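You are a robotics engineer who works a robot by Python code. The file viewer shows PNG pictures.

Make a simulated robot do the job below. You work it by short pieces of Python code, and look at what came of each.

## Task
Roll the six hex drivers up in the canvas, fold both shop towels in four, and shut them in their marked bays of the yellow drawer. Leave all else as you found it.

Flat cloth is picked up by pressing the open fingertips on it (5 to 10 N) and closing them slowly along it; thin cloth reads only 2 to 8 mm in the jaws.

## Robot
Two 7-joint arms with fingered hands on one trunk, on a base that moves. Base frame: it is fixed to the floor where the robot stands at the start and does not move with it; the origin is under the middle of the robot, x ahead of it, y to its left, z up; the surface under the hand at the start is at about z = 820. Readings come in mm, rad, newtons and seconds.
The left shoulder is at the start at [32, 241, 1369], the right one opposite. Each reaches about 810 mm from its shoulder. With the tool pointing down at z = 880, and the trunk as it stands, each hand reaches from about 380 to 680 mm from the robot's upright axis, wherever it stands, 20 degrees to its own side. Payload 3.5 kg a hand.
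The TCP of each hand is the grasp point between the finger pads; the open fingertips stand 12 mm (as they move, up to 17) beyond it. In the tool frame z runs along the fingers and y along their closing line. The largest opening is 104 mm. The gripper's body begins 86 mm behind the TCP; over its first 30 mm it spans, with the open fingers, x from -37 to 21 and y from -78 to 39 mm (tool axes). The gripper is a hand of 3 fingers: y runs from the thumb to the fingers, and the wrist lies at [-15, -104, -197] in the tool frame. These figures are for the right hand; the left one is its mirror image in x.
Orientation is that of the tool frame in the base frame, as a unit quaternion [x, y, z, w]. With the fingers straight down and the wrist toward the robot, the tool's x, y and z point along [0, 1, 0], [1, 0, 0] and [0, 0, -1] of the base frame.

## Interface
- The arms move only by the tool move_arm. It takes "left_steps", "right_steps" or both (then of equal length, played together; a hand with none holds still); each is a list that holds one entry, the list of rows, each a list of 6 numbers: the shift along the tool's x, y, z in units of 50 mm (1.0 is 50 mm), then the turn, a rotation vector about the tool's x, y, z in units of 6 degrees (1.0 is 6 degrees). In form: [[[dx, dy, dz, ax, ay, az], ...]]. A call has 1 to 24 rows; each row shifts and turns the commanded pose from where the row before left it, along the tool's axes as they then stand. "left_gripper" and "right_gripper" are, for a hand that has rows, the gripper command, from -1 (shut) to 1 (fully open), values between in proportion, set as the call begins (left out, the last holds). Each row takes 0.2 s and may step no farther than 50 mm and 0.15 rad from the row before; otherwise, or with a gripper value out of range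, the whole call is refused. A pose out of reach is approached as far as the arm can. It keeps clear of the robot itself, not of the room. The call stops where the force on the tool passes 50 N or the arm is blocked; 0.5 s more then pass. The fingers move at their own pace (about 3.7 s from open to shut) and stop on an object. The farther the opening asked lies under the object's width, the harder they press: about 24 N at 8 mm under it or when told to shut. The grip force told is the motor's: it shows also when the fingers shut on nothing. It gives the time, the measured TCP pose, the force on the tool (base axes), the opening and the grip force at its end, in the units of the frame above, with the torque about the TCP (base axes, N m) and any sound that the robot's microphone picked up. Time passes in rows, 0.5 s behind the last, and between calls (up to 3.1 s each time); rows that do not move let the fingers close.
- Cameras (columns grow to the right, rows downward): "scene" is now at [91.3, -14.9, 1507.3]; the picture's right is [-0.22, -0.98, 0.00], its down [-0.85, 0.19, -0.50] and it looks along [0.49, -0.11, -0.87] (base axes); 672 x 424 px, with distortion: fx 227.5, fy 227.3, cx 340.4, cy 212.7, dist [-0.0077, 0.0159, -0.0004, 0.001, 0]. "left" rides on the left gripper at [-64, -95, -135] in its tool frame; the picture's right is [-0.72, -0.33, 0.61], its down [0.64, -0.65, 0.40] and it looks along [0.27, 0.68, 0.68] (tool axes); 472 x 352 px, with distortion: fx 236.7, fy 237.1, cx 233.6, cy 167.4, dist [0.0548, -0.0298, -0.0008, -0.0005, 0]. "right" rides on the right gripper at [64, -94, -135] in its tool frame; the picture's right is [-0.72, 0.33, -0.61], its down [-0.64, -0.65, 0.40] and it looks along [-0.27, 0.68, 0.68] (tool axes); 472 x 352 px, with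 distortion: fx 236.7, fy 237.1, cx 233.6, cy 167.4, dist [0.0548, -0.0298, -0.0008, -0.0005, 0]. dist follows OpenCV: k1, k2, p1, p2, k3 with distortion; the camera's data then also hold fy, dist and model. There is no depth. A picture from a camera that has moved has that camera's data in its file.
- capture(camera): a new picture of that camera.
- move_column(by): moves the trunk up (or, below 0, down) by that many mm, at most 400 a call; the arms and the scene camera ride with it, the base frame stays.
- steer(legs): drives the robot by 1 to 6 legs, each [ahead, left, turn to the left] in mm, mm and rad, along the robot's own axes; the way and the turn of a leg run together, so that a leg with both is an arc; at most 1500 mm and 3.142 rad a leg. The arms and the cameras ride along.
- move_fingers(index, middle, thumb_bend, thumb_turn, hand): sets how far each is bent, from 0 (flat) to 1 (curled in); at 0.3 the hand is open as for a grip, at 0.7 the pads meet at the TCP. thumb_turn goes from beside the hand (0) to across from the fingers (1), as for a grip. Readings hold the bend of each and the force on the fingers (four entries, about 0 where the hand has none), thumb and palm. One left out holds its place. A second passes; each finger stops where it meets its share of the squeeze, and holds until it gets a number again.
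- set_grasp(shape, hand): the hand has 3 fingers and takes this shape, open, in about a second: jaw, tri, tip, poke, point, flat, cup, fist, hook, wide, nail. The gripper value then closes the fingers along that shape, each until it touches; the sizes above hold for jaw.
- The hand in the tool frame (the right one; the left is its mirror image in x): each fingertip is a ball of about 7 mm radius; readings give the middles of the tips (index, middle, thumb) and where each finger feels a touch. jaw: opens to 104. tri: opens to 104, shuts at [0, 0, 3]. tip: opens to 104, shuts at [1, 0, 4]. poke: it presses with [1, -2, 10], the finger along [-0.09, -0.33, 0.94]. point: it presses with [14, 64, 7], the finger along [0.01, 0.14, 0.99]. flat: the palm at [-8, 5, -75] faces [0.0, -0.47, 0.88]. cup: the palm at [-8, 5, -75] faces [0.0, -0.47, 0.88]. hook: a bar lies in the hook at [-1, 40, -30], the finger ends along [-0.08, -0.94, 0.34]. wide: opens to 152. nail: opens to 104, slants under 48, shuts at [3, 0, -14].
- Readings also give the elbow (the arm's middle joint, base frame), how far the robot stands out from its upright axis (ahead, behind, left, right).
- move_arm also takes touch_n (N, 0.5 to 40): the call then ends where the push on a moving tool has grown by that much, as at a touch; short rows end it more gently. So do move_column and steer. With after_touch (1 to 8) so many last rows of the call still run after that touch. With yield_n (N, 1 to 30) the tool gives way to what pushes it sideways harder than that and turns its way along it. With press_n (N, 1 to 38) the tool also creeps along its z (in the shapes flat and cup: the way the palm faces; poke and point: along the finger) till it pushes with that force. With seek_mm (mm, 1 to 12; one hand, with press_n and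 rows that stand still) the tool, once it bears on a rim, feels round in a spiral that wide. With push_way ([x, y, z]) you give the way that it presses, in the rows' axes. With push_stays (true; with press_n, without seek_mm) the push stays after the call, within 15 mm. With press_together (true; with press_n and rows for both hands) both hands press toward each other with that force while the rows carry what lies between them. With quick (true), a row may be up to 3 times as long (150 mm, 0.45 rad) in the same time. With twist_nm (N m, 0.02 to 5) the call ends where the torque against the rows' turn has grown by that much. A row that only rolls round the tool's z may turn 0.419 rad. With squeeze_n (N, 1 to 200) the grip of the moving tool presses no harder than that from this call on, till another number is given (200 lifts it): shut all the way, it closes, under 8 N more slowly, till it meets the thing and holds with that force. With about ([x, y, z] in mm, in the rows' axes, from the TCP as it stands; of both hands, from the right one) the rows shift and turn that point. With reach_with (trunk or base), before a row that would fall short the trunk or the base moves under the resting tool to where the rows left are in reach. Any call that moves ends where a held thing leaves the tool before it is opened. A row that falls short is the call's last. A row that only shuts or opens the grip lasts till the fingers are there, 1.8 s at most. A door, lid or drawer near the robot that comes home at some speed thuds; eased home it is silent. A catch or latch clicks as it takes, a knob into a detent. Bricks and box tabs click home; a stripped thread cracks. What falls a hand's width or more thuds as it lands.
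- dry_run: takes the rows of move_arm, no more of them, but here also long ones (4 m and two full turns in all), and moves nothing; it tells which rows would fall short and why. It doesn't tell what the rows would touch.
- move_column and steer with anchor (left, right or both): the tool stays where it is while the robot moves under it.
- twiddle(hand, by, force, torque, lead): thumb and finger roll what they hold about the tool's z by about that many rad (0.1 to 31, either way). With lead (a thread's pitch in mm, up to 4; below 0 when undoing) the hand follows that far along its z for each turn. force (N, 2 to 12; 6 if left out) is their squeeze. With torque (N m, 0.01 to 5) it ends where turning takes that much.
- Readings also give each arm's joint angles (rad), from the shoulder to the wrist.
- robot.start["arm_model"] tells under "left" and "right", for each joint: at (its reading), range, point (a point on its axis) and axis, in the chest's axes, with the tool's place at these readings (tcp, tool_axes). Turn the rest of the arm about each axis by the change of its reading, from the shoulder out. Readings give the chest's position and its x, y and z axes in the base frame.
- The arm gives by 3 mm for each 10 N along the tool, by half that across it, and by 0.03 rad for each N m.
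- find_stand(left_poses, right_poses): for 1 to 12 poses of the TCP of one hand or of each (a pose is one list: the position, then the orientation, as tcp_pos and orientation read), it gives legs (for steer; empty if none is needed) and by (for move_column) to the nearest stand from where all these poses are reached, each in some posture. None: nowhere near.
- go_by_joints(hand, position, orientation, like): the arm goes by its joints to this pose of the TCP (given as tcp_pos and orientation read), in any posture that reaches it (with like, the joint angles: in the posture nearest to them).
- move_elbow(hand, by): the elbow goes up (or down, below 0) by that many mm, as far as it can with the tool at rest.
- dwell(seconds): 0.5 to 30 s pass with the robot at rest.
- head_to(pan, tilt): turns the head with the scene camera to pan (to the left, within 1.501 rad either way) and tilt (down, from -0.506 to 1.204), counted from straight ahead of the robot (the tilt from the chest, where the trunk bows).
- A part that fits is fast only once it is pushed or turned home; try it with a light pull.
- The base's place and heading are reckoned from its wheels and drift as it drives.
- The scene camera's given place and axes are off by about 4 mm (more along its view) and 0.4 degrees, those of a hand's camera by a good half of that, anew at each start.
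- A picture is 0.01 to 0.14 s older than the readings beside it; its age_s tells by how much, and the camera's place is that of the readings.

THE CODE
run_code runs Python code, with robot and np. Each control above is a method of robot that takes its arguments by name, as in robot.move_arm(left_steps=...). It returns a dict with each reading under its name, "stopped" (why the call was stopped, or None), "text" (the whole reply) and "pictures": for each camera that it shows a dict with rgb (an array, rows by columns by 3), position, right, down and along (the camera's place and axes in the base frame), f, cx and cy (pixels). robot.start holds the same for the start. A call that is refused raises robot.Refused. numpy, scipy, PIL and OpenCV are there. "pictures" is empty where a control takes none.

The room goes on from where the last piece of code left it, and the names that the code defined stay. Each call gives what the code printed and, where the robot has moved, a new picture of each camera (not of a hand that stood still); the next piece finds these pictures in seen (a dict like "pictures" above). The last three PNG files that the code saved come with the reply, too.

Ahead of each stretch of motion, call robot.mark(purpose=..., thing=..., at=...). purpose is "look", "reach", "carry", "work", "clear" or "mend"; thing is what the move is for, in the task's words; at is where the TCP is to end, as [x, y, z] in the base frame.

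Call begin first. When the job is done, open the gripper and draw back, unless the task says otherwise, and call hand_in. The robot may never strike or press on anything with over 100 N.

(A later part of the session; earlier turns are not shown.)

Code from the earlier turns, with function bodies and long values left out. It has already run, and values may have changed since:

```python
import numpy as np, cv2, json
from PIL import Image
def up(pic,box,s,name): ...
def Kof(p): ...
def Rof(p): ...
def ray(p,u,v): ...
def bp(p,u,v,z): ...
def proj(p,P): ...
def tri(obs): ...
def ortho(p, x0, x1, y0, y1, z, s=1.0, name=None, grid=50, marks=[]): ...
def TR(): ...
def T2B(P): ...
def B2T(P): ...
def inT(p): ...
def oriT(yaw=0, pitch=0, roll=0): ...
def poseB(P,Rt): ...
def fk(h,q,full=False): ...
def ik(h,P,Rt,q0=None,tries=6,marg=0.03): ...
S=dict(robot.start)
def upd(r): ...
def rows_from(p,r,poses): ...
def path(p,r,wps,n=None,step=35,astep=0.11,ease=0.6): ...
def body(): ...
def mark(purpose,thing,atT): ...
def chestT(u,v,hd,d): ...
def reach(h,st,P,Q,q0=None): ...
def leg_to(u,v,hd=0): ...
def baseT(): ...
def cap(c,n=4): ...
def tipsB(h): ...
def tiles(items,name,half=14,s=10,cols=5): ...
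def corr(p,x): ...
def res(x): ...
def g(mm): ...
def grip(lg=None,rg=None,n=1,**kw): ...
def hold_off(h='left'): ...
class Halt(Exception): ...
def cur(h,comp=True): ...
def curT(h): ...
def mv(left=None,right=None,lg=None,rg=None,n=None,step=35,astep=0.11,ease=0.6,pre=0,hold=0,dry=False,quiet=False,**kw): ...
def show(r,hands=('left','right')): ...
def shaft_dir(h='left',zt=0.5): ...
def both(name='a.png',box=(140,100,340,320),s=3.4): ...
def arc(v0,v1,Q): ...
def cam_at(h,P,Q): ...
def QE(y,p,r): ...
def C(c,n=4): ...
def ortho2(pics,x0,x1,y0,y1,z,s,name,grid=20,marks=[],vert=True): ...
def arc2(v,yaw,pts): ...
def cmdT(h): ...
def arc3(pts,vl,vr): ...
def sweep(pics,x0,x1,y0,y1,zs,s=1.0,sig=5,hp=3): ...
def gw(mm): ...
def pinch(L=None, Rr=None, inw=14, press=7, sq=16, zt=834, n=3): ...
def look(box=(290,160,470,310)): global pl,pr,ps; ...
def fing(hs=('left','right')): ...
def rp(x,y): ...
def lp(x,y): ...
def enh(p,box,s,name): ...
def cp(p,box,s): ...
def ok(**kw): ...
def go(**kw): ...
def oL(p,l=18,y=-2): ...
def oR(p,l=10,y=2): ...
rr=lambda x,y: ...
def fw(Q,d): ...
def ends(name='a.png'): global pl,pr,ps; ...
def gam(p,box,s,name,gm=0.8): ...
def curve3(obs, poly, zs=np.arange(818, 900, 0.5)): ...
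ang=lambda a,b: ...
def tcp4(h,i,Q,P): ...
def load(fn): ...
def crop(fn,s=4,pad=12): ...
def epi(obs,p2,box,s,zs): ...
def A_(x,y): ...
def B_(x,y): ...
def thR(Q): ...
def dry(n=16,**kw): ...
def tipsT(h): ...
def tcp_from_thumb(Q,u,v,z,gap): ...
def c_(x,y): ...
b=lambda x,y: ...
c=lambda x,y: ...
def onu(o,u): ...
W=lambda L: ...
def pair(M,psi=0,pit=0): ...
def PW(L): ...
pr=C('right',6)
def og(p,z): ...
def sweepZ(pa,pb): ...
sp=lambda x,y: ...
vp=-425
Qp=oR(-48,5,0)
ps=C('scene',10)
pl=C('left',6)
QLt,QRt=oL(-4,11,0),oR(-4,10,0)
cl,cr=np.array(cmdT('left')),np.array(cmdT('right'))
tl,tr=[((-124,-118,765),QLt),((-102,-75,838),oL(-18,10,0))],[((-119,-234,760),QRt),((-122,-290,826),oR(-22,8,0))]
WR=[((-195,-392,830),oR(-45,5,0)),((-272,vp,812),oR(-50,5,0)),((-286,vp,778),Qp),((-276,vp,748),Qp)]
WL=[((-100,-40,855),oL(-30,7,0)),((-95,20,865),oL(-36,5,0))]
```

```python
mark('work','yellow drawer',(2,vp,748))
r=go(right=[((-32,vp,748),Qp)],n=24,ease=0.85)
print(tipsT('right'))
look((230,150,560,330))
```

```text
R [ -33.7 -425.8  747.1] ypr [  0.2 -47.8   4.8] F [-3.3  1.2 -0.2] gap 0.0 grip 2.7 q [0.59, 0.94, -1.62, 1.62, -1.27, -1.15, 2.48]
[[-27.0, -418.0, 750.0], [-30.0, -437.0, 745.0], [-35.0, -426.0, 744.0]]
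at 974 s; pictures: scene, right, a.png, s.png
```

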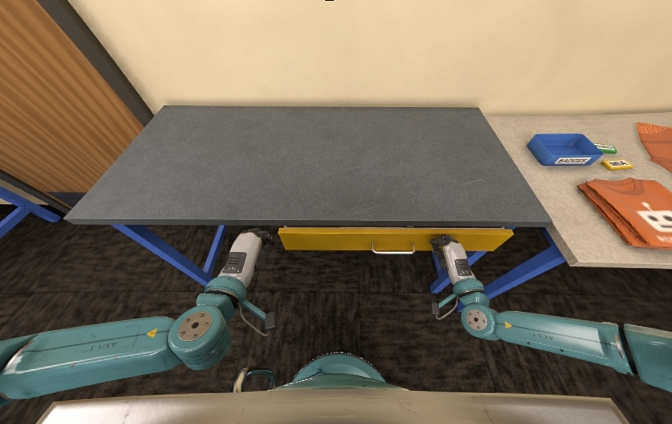

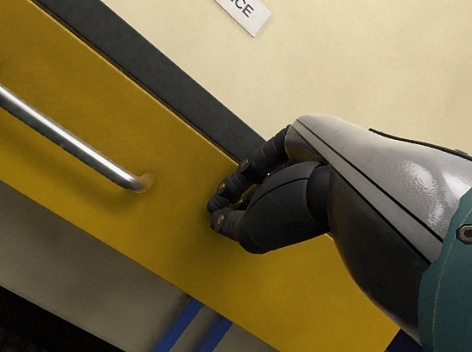

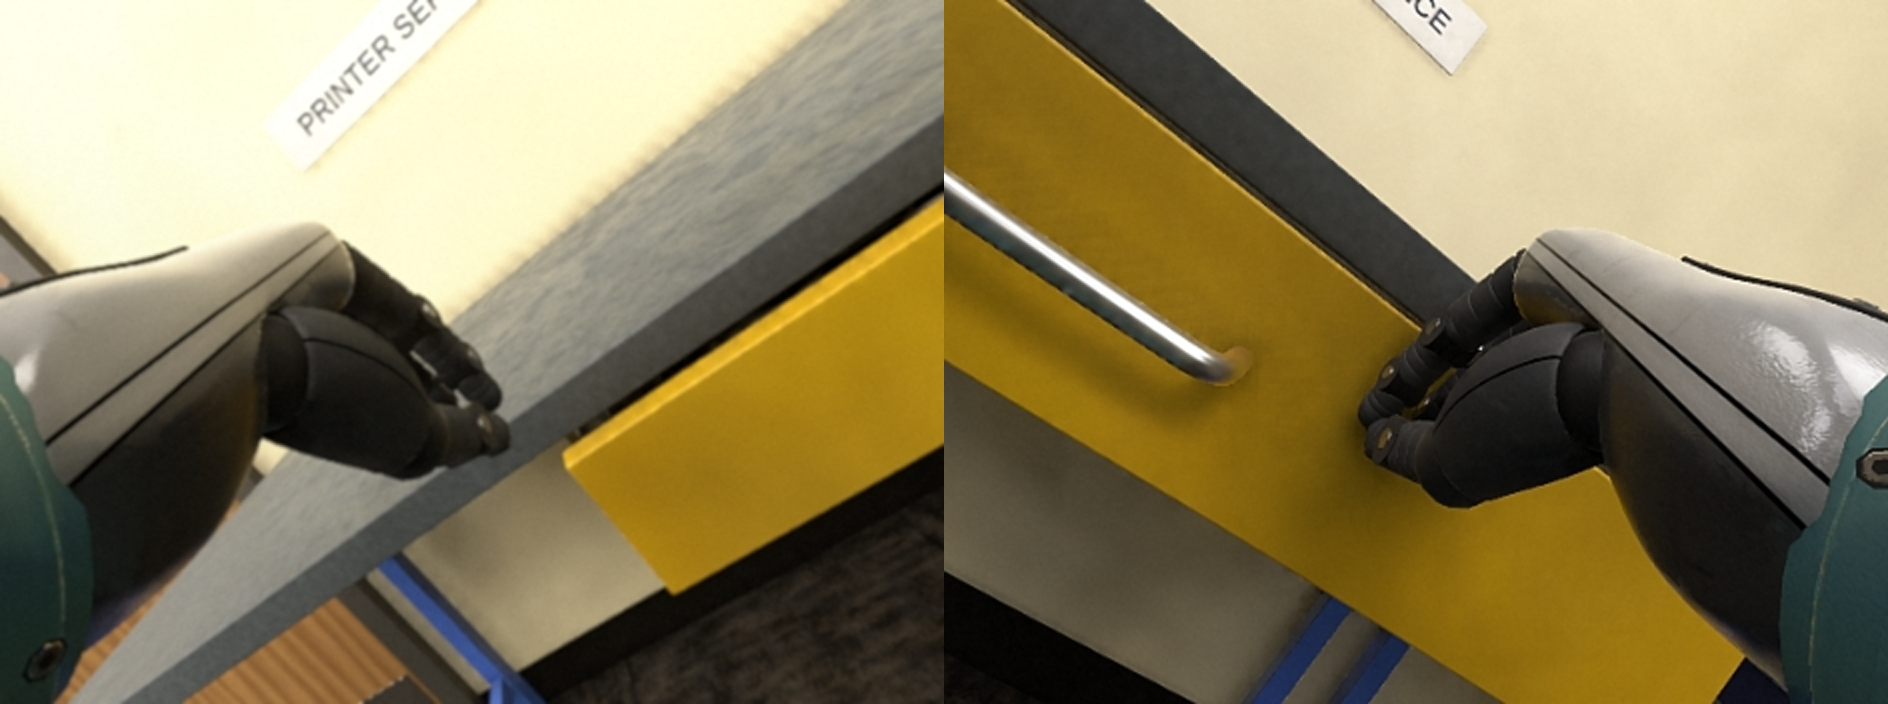

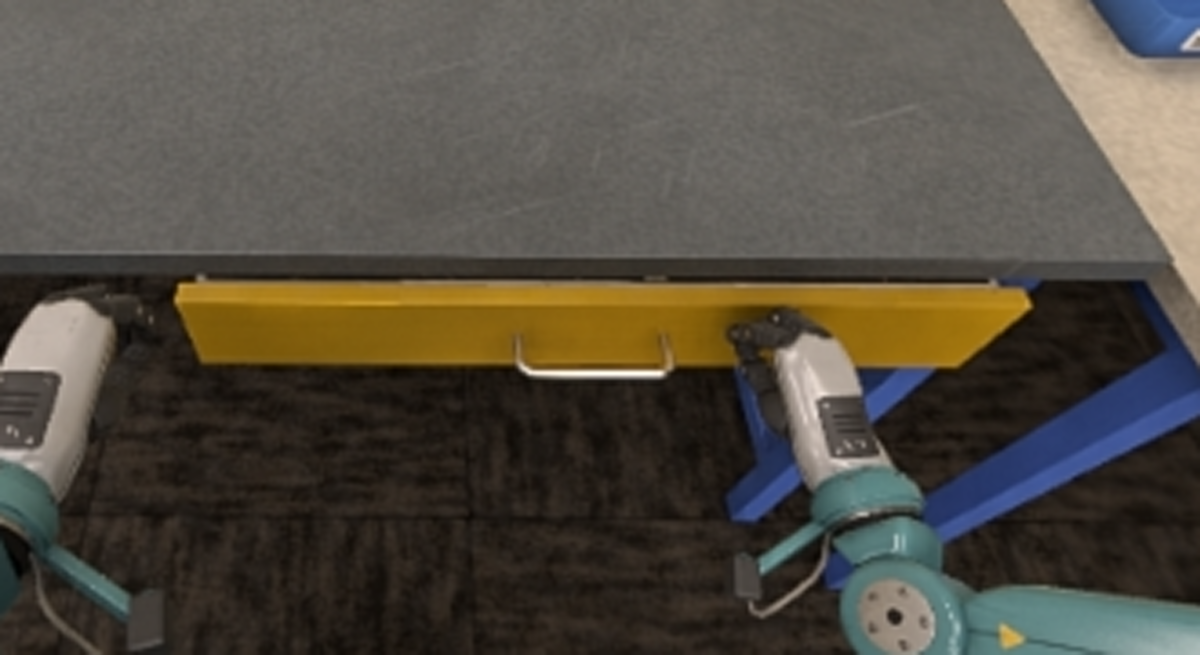

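```python
Qp2=oR(-55,5,0)
dry(right=[((-22,vp,736),Qp2),((16,vp,735),Qp2)],n=14)
r=mv(right=[((-22,vp,736),Qp2),((16,vp,735),Qp2)],n=16,ease=0,touch_n=11)
print(tipsT('right')); print([l for l in r['text'].split('\n') if 'sound' in l or 'hear' in l or 'stop' in l])
look((230,150,560,330))
```

```text
every row is in reach
R [  -2.9 -424.2  735. ] ypr [  0.3 -54.9   4.6] F [-3.5  1.1  0.2] gap 1.1 grip 2.8 q [0.59, 0.79, -1.6, 1.36, -1.39, -1.2, 2.61]
  > heard: thud
  > stopped in row 15 (right hand): the force on the tool changed by as much as was asked; the commanded pose now lies on the row's line, as far along as the tool got
[[2.0, -416.0, 736.0], [1.0, -436.0, 733.0], [-6.0, -424.0, 730.0]]
['heard: thud', "stopped in row 15 (right hand): the force on the tool changed by as much as was asked; the commanded pose now lies on the row's line, as far along as the tool got"]
at 977 s; pictures: scene, right, a.png, s.png
```

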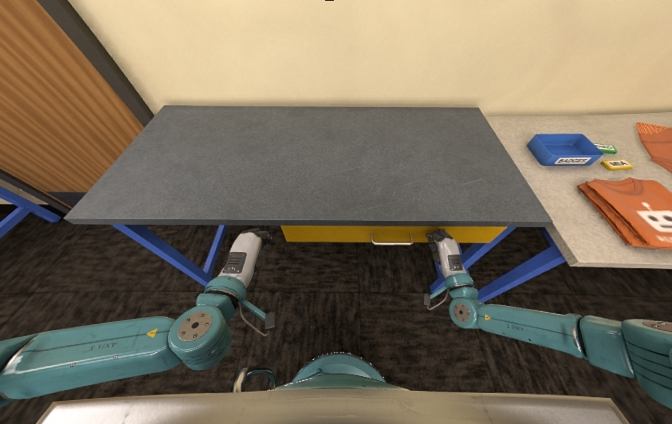

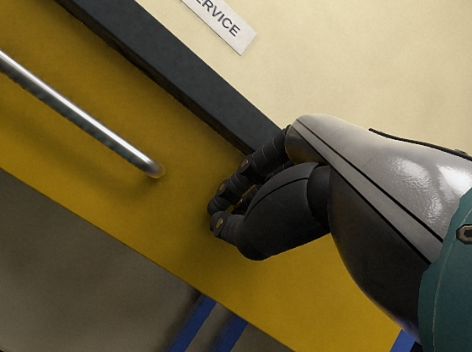

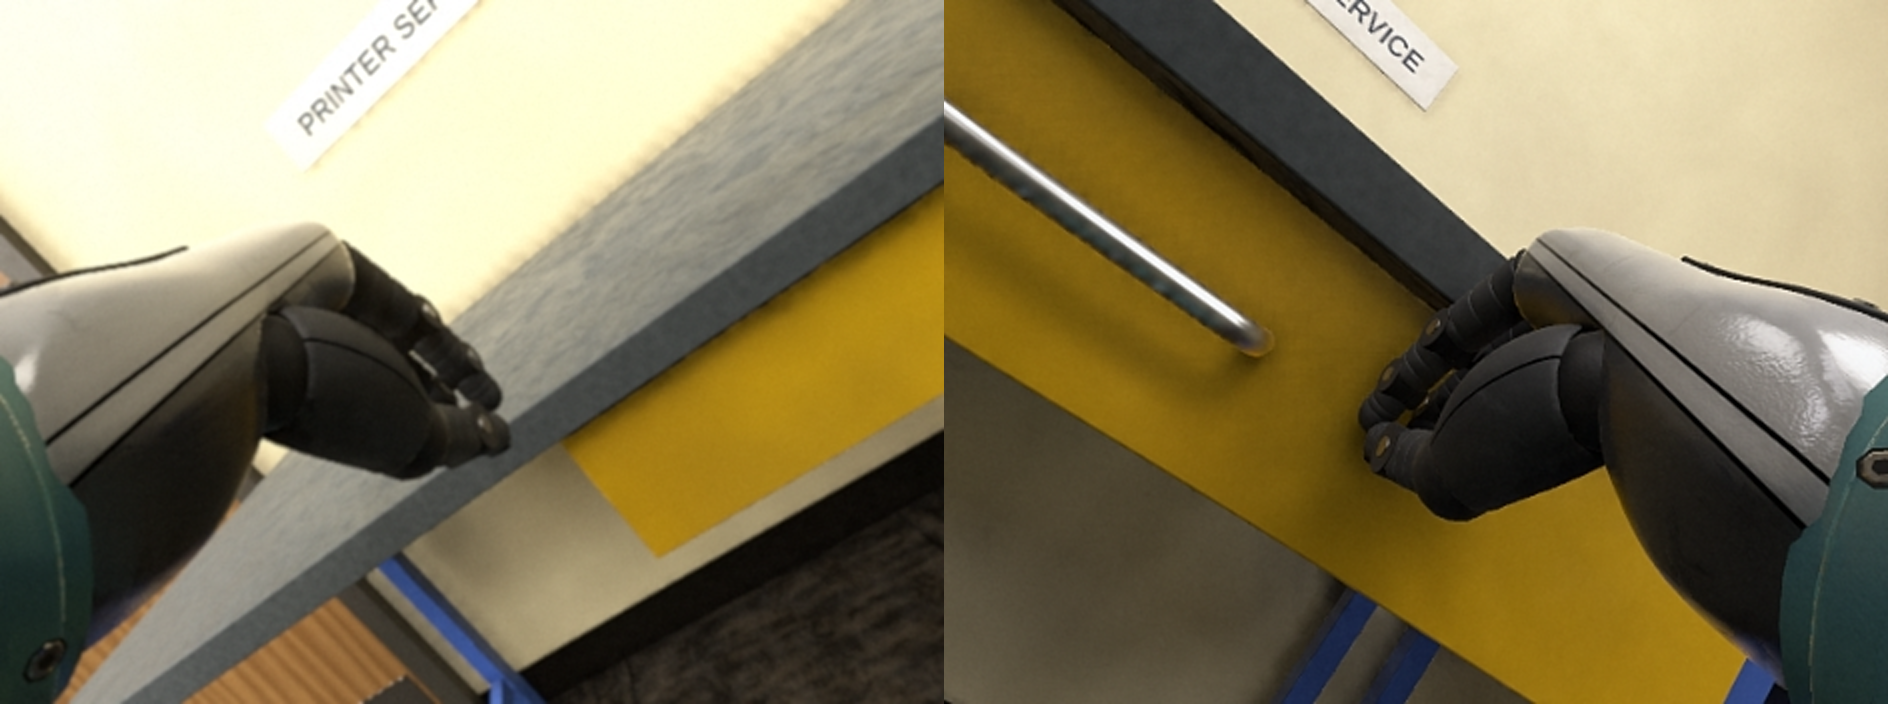

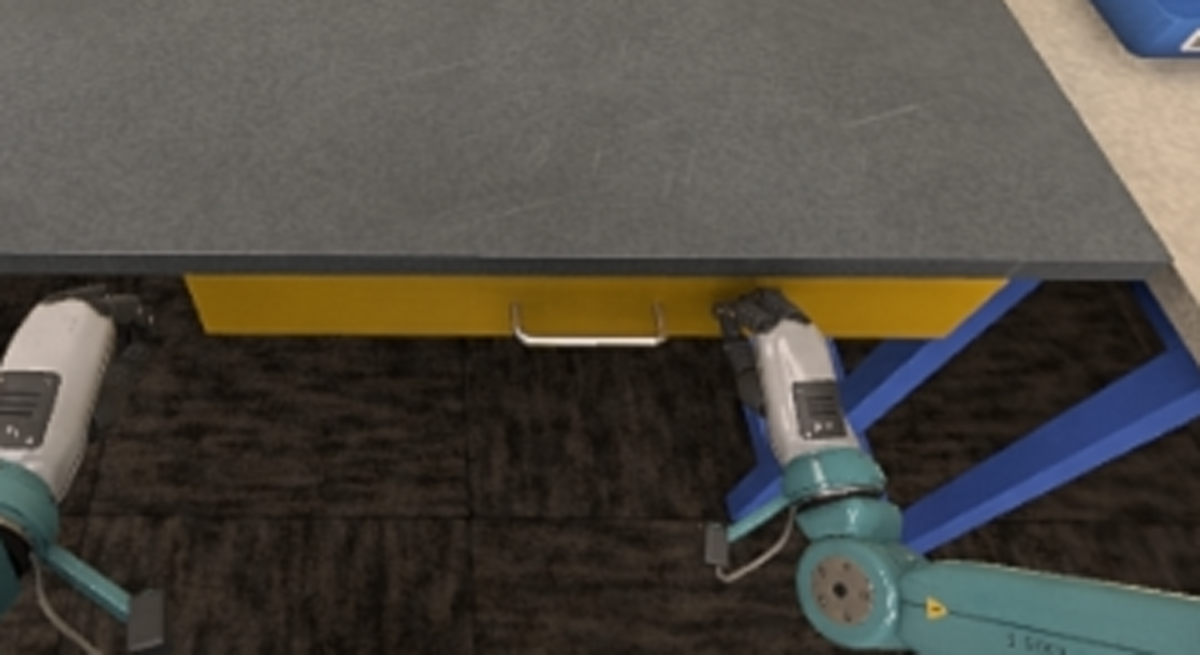

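```python
k=1200/330; sp=lambda x,y:(ps,230+x/k,150+y/k)
print('handle',bp(*sp(590,341),731).round())
mark('clear','yellow drawer',(-130,vp,800))
tl=[((-110,30,868),oL(-38,5,0))]; tr=[((-50,vp,742),Qp2),((-130,vp,800),oR(-45,5,0))]
dry(left=tl,right=tr,n=8)
try: r=go(right=tr[:1],n=3,quiet=True); r=go(left=tl,right=tr[1:],n=7,hold=4,lg=gw(100),rg=gw(100))
except Halt as e: print('H',e)
look((0,0,672,424))
gam(ps,(260,195,540,275),4.2,'b.png',1.0)
print(tipsT('left'),tipsT('right'))
```

```text
handle [ -23. -308.  731.]
every row is in reach
L [-109.2   30.1  866.8] ypr [ -0.2 -37.8  -5. ] F [ 1.8  0.2 -2.6] gap 96.8 grip 0.1 q [0.48, 0.98, -1.46, 2.38, -0.89, -1.34, 1.72]
R [-130.4 -424.9  799.7] ypr [ -0.2 -45.    5.3] F [ 1.   1.4 -0.6] gap 97.9 grip 0.1 q [0.45, 1.17, -1.65, 2.04, -1.3, -1.3, 2.31]
[[-63.0, 23.0, 899.0], [-62.0, 41.0, 898.0], [-153.0, 30.0, 830.0]] [[-91.0, -419.0, 833.0], [-87.0, -436.0, 837.0], [-170.0, -425.0, 757.0]]
at 981 s; pictures: scene, right, left, a.png, s.png, b.png
```

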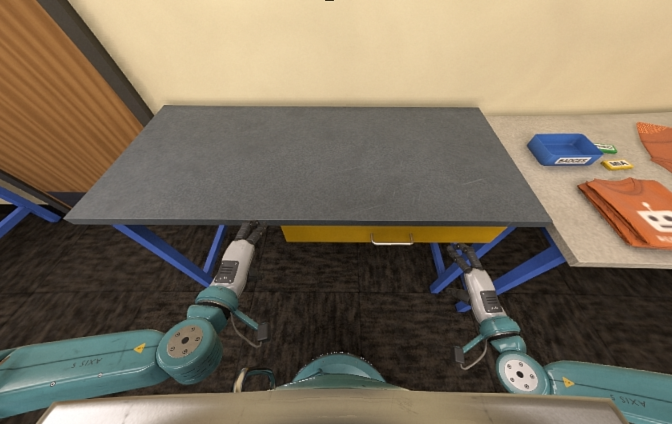

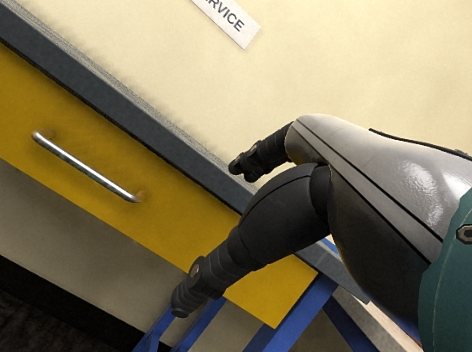

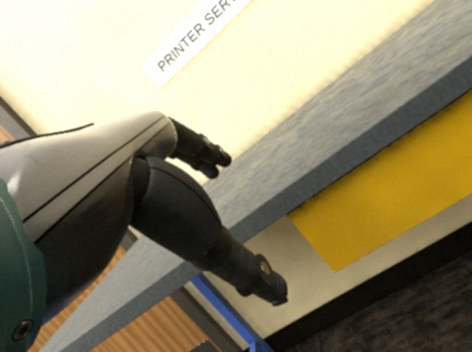

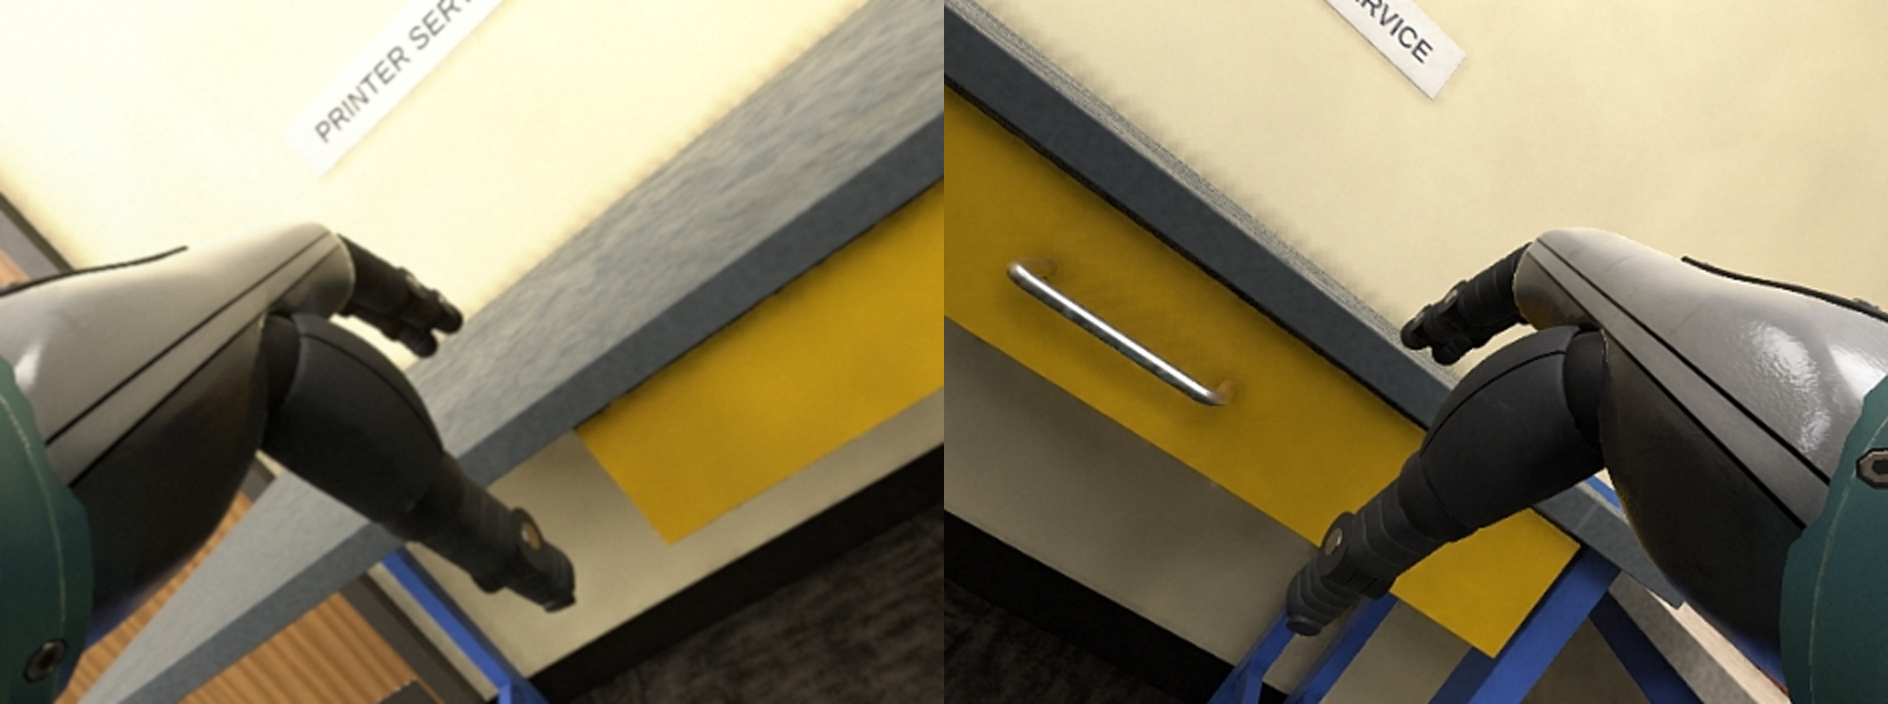

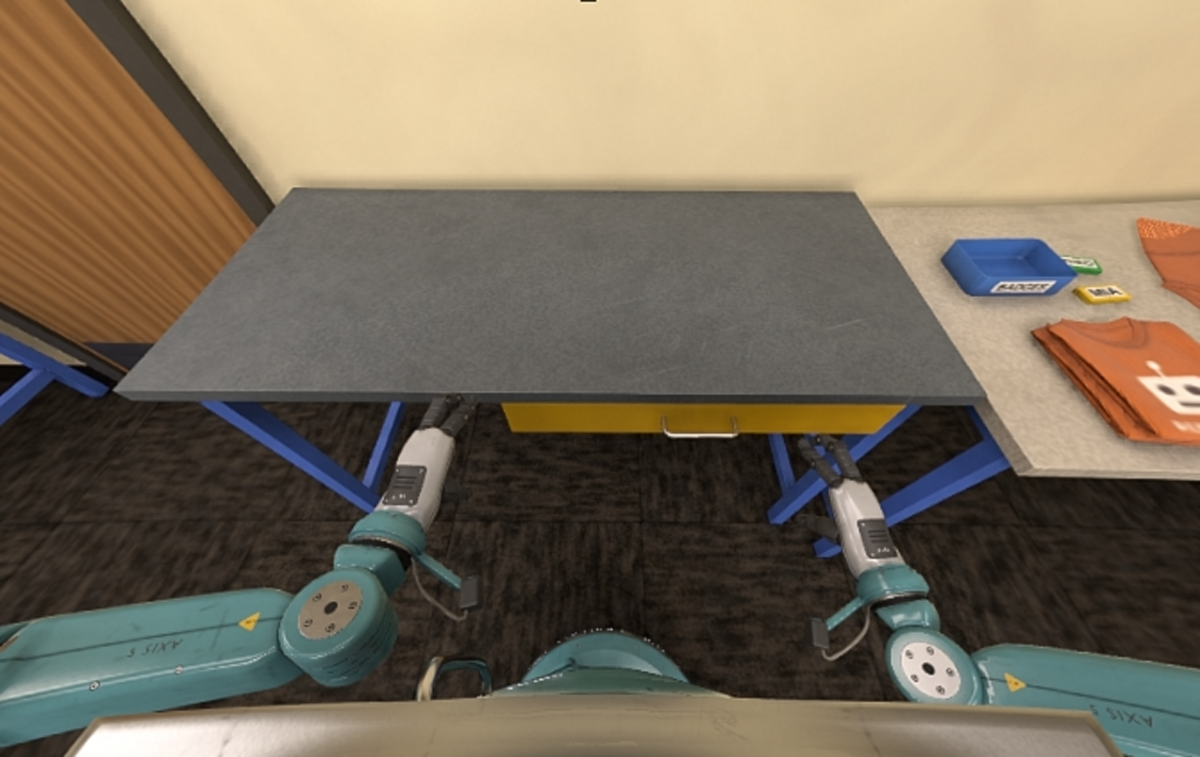

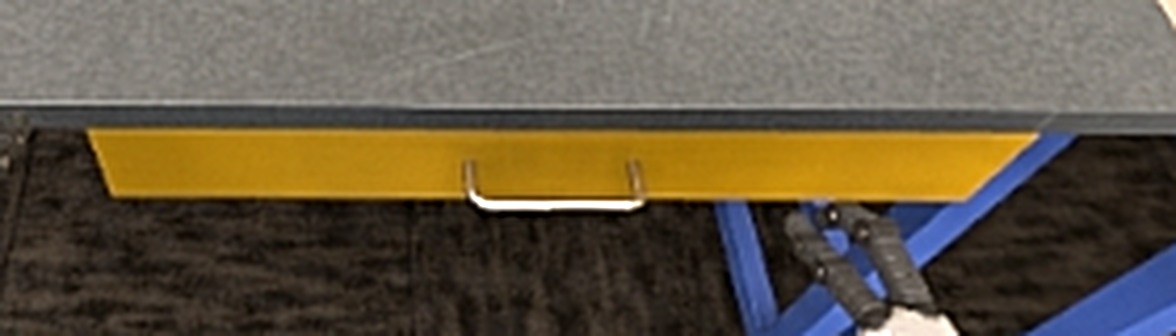

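```python
print('handle now',bp(ps,260+560/4.2,195+205/4.2,731).round())
p0=robot.start['pictures']['scene']
Image.fromarray(np.vstack([cv2.resize(p0['rgb'],None,fx=1.7,fy=1.7,interpolation=cv2.INTER_CUBIC),cv2.resize(ps['rgb'],None,fx=1.7,fy=1.7,interpolation=cv2.INTER_CUBIC)])).save('b.png')
```

```text
handle now [ -23. -311.  731.]
at 981 s; pictures: b.png
```

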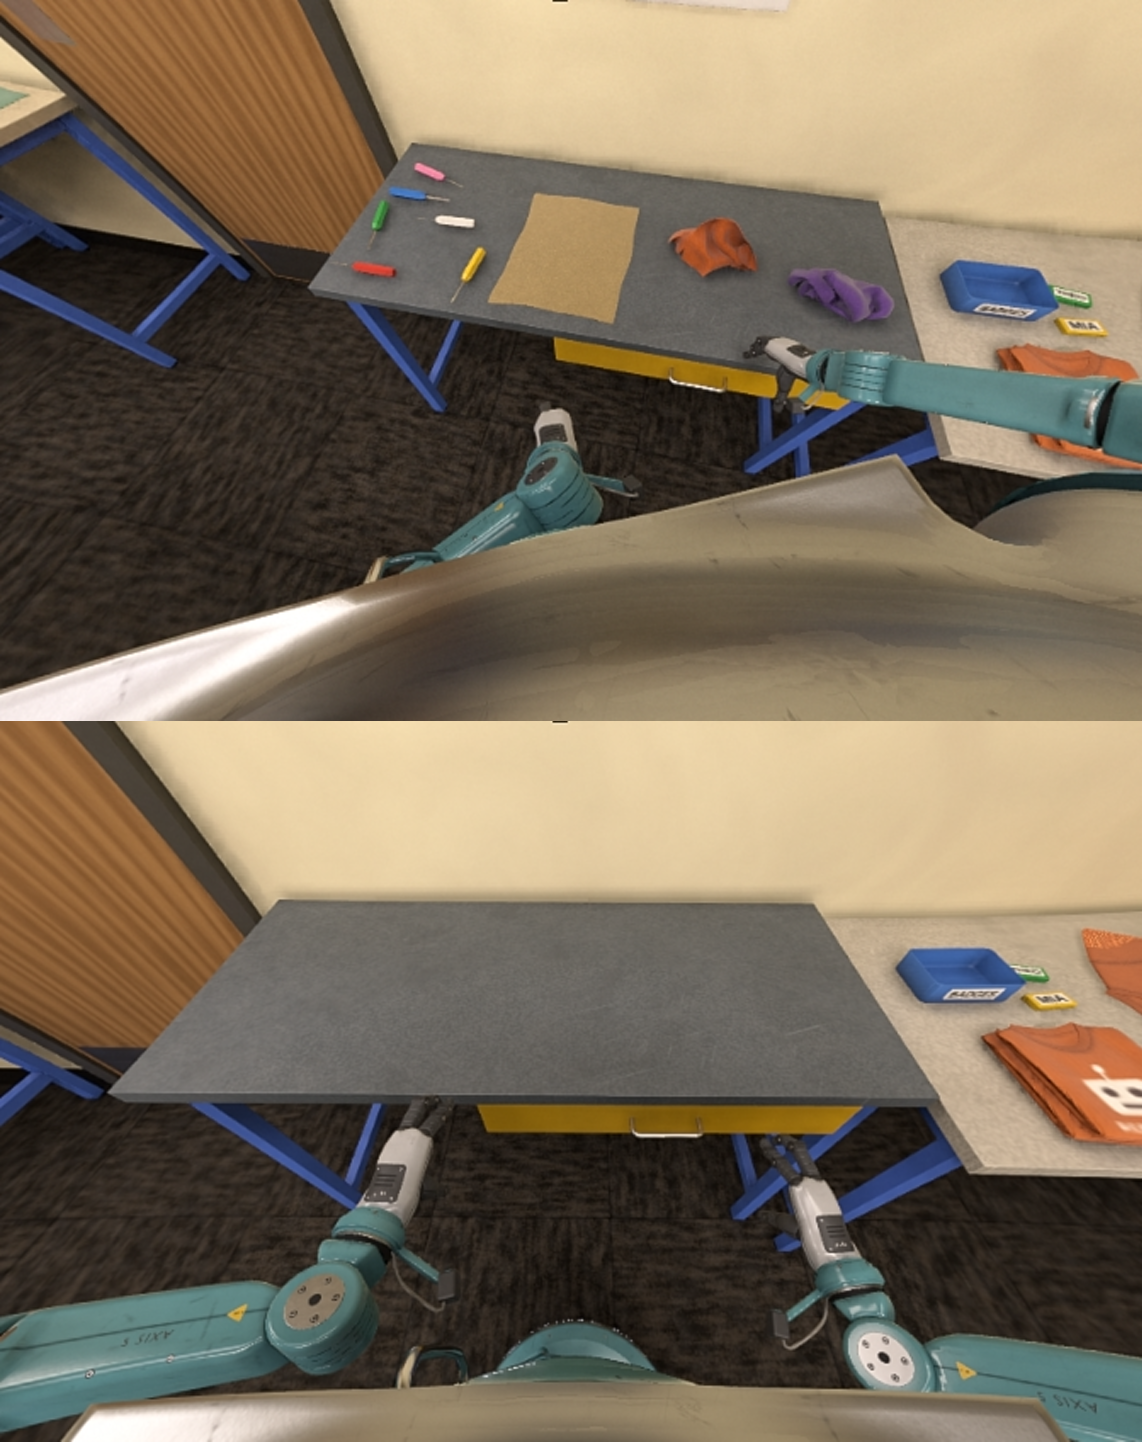

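Request:
hand_in()

```text
Handed in.
```

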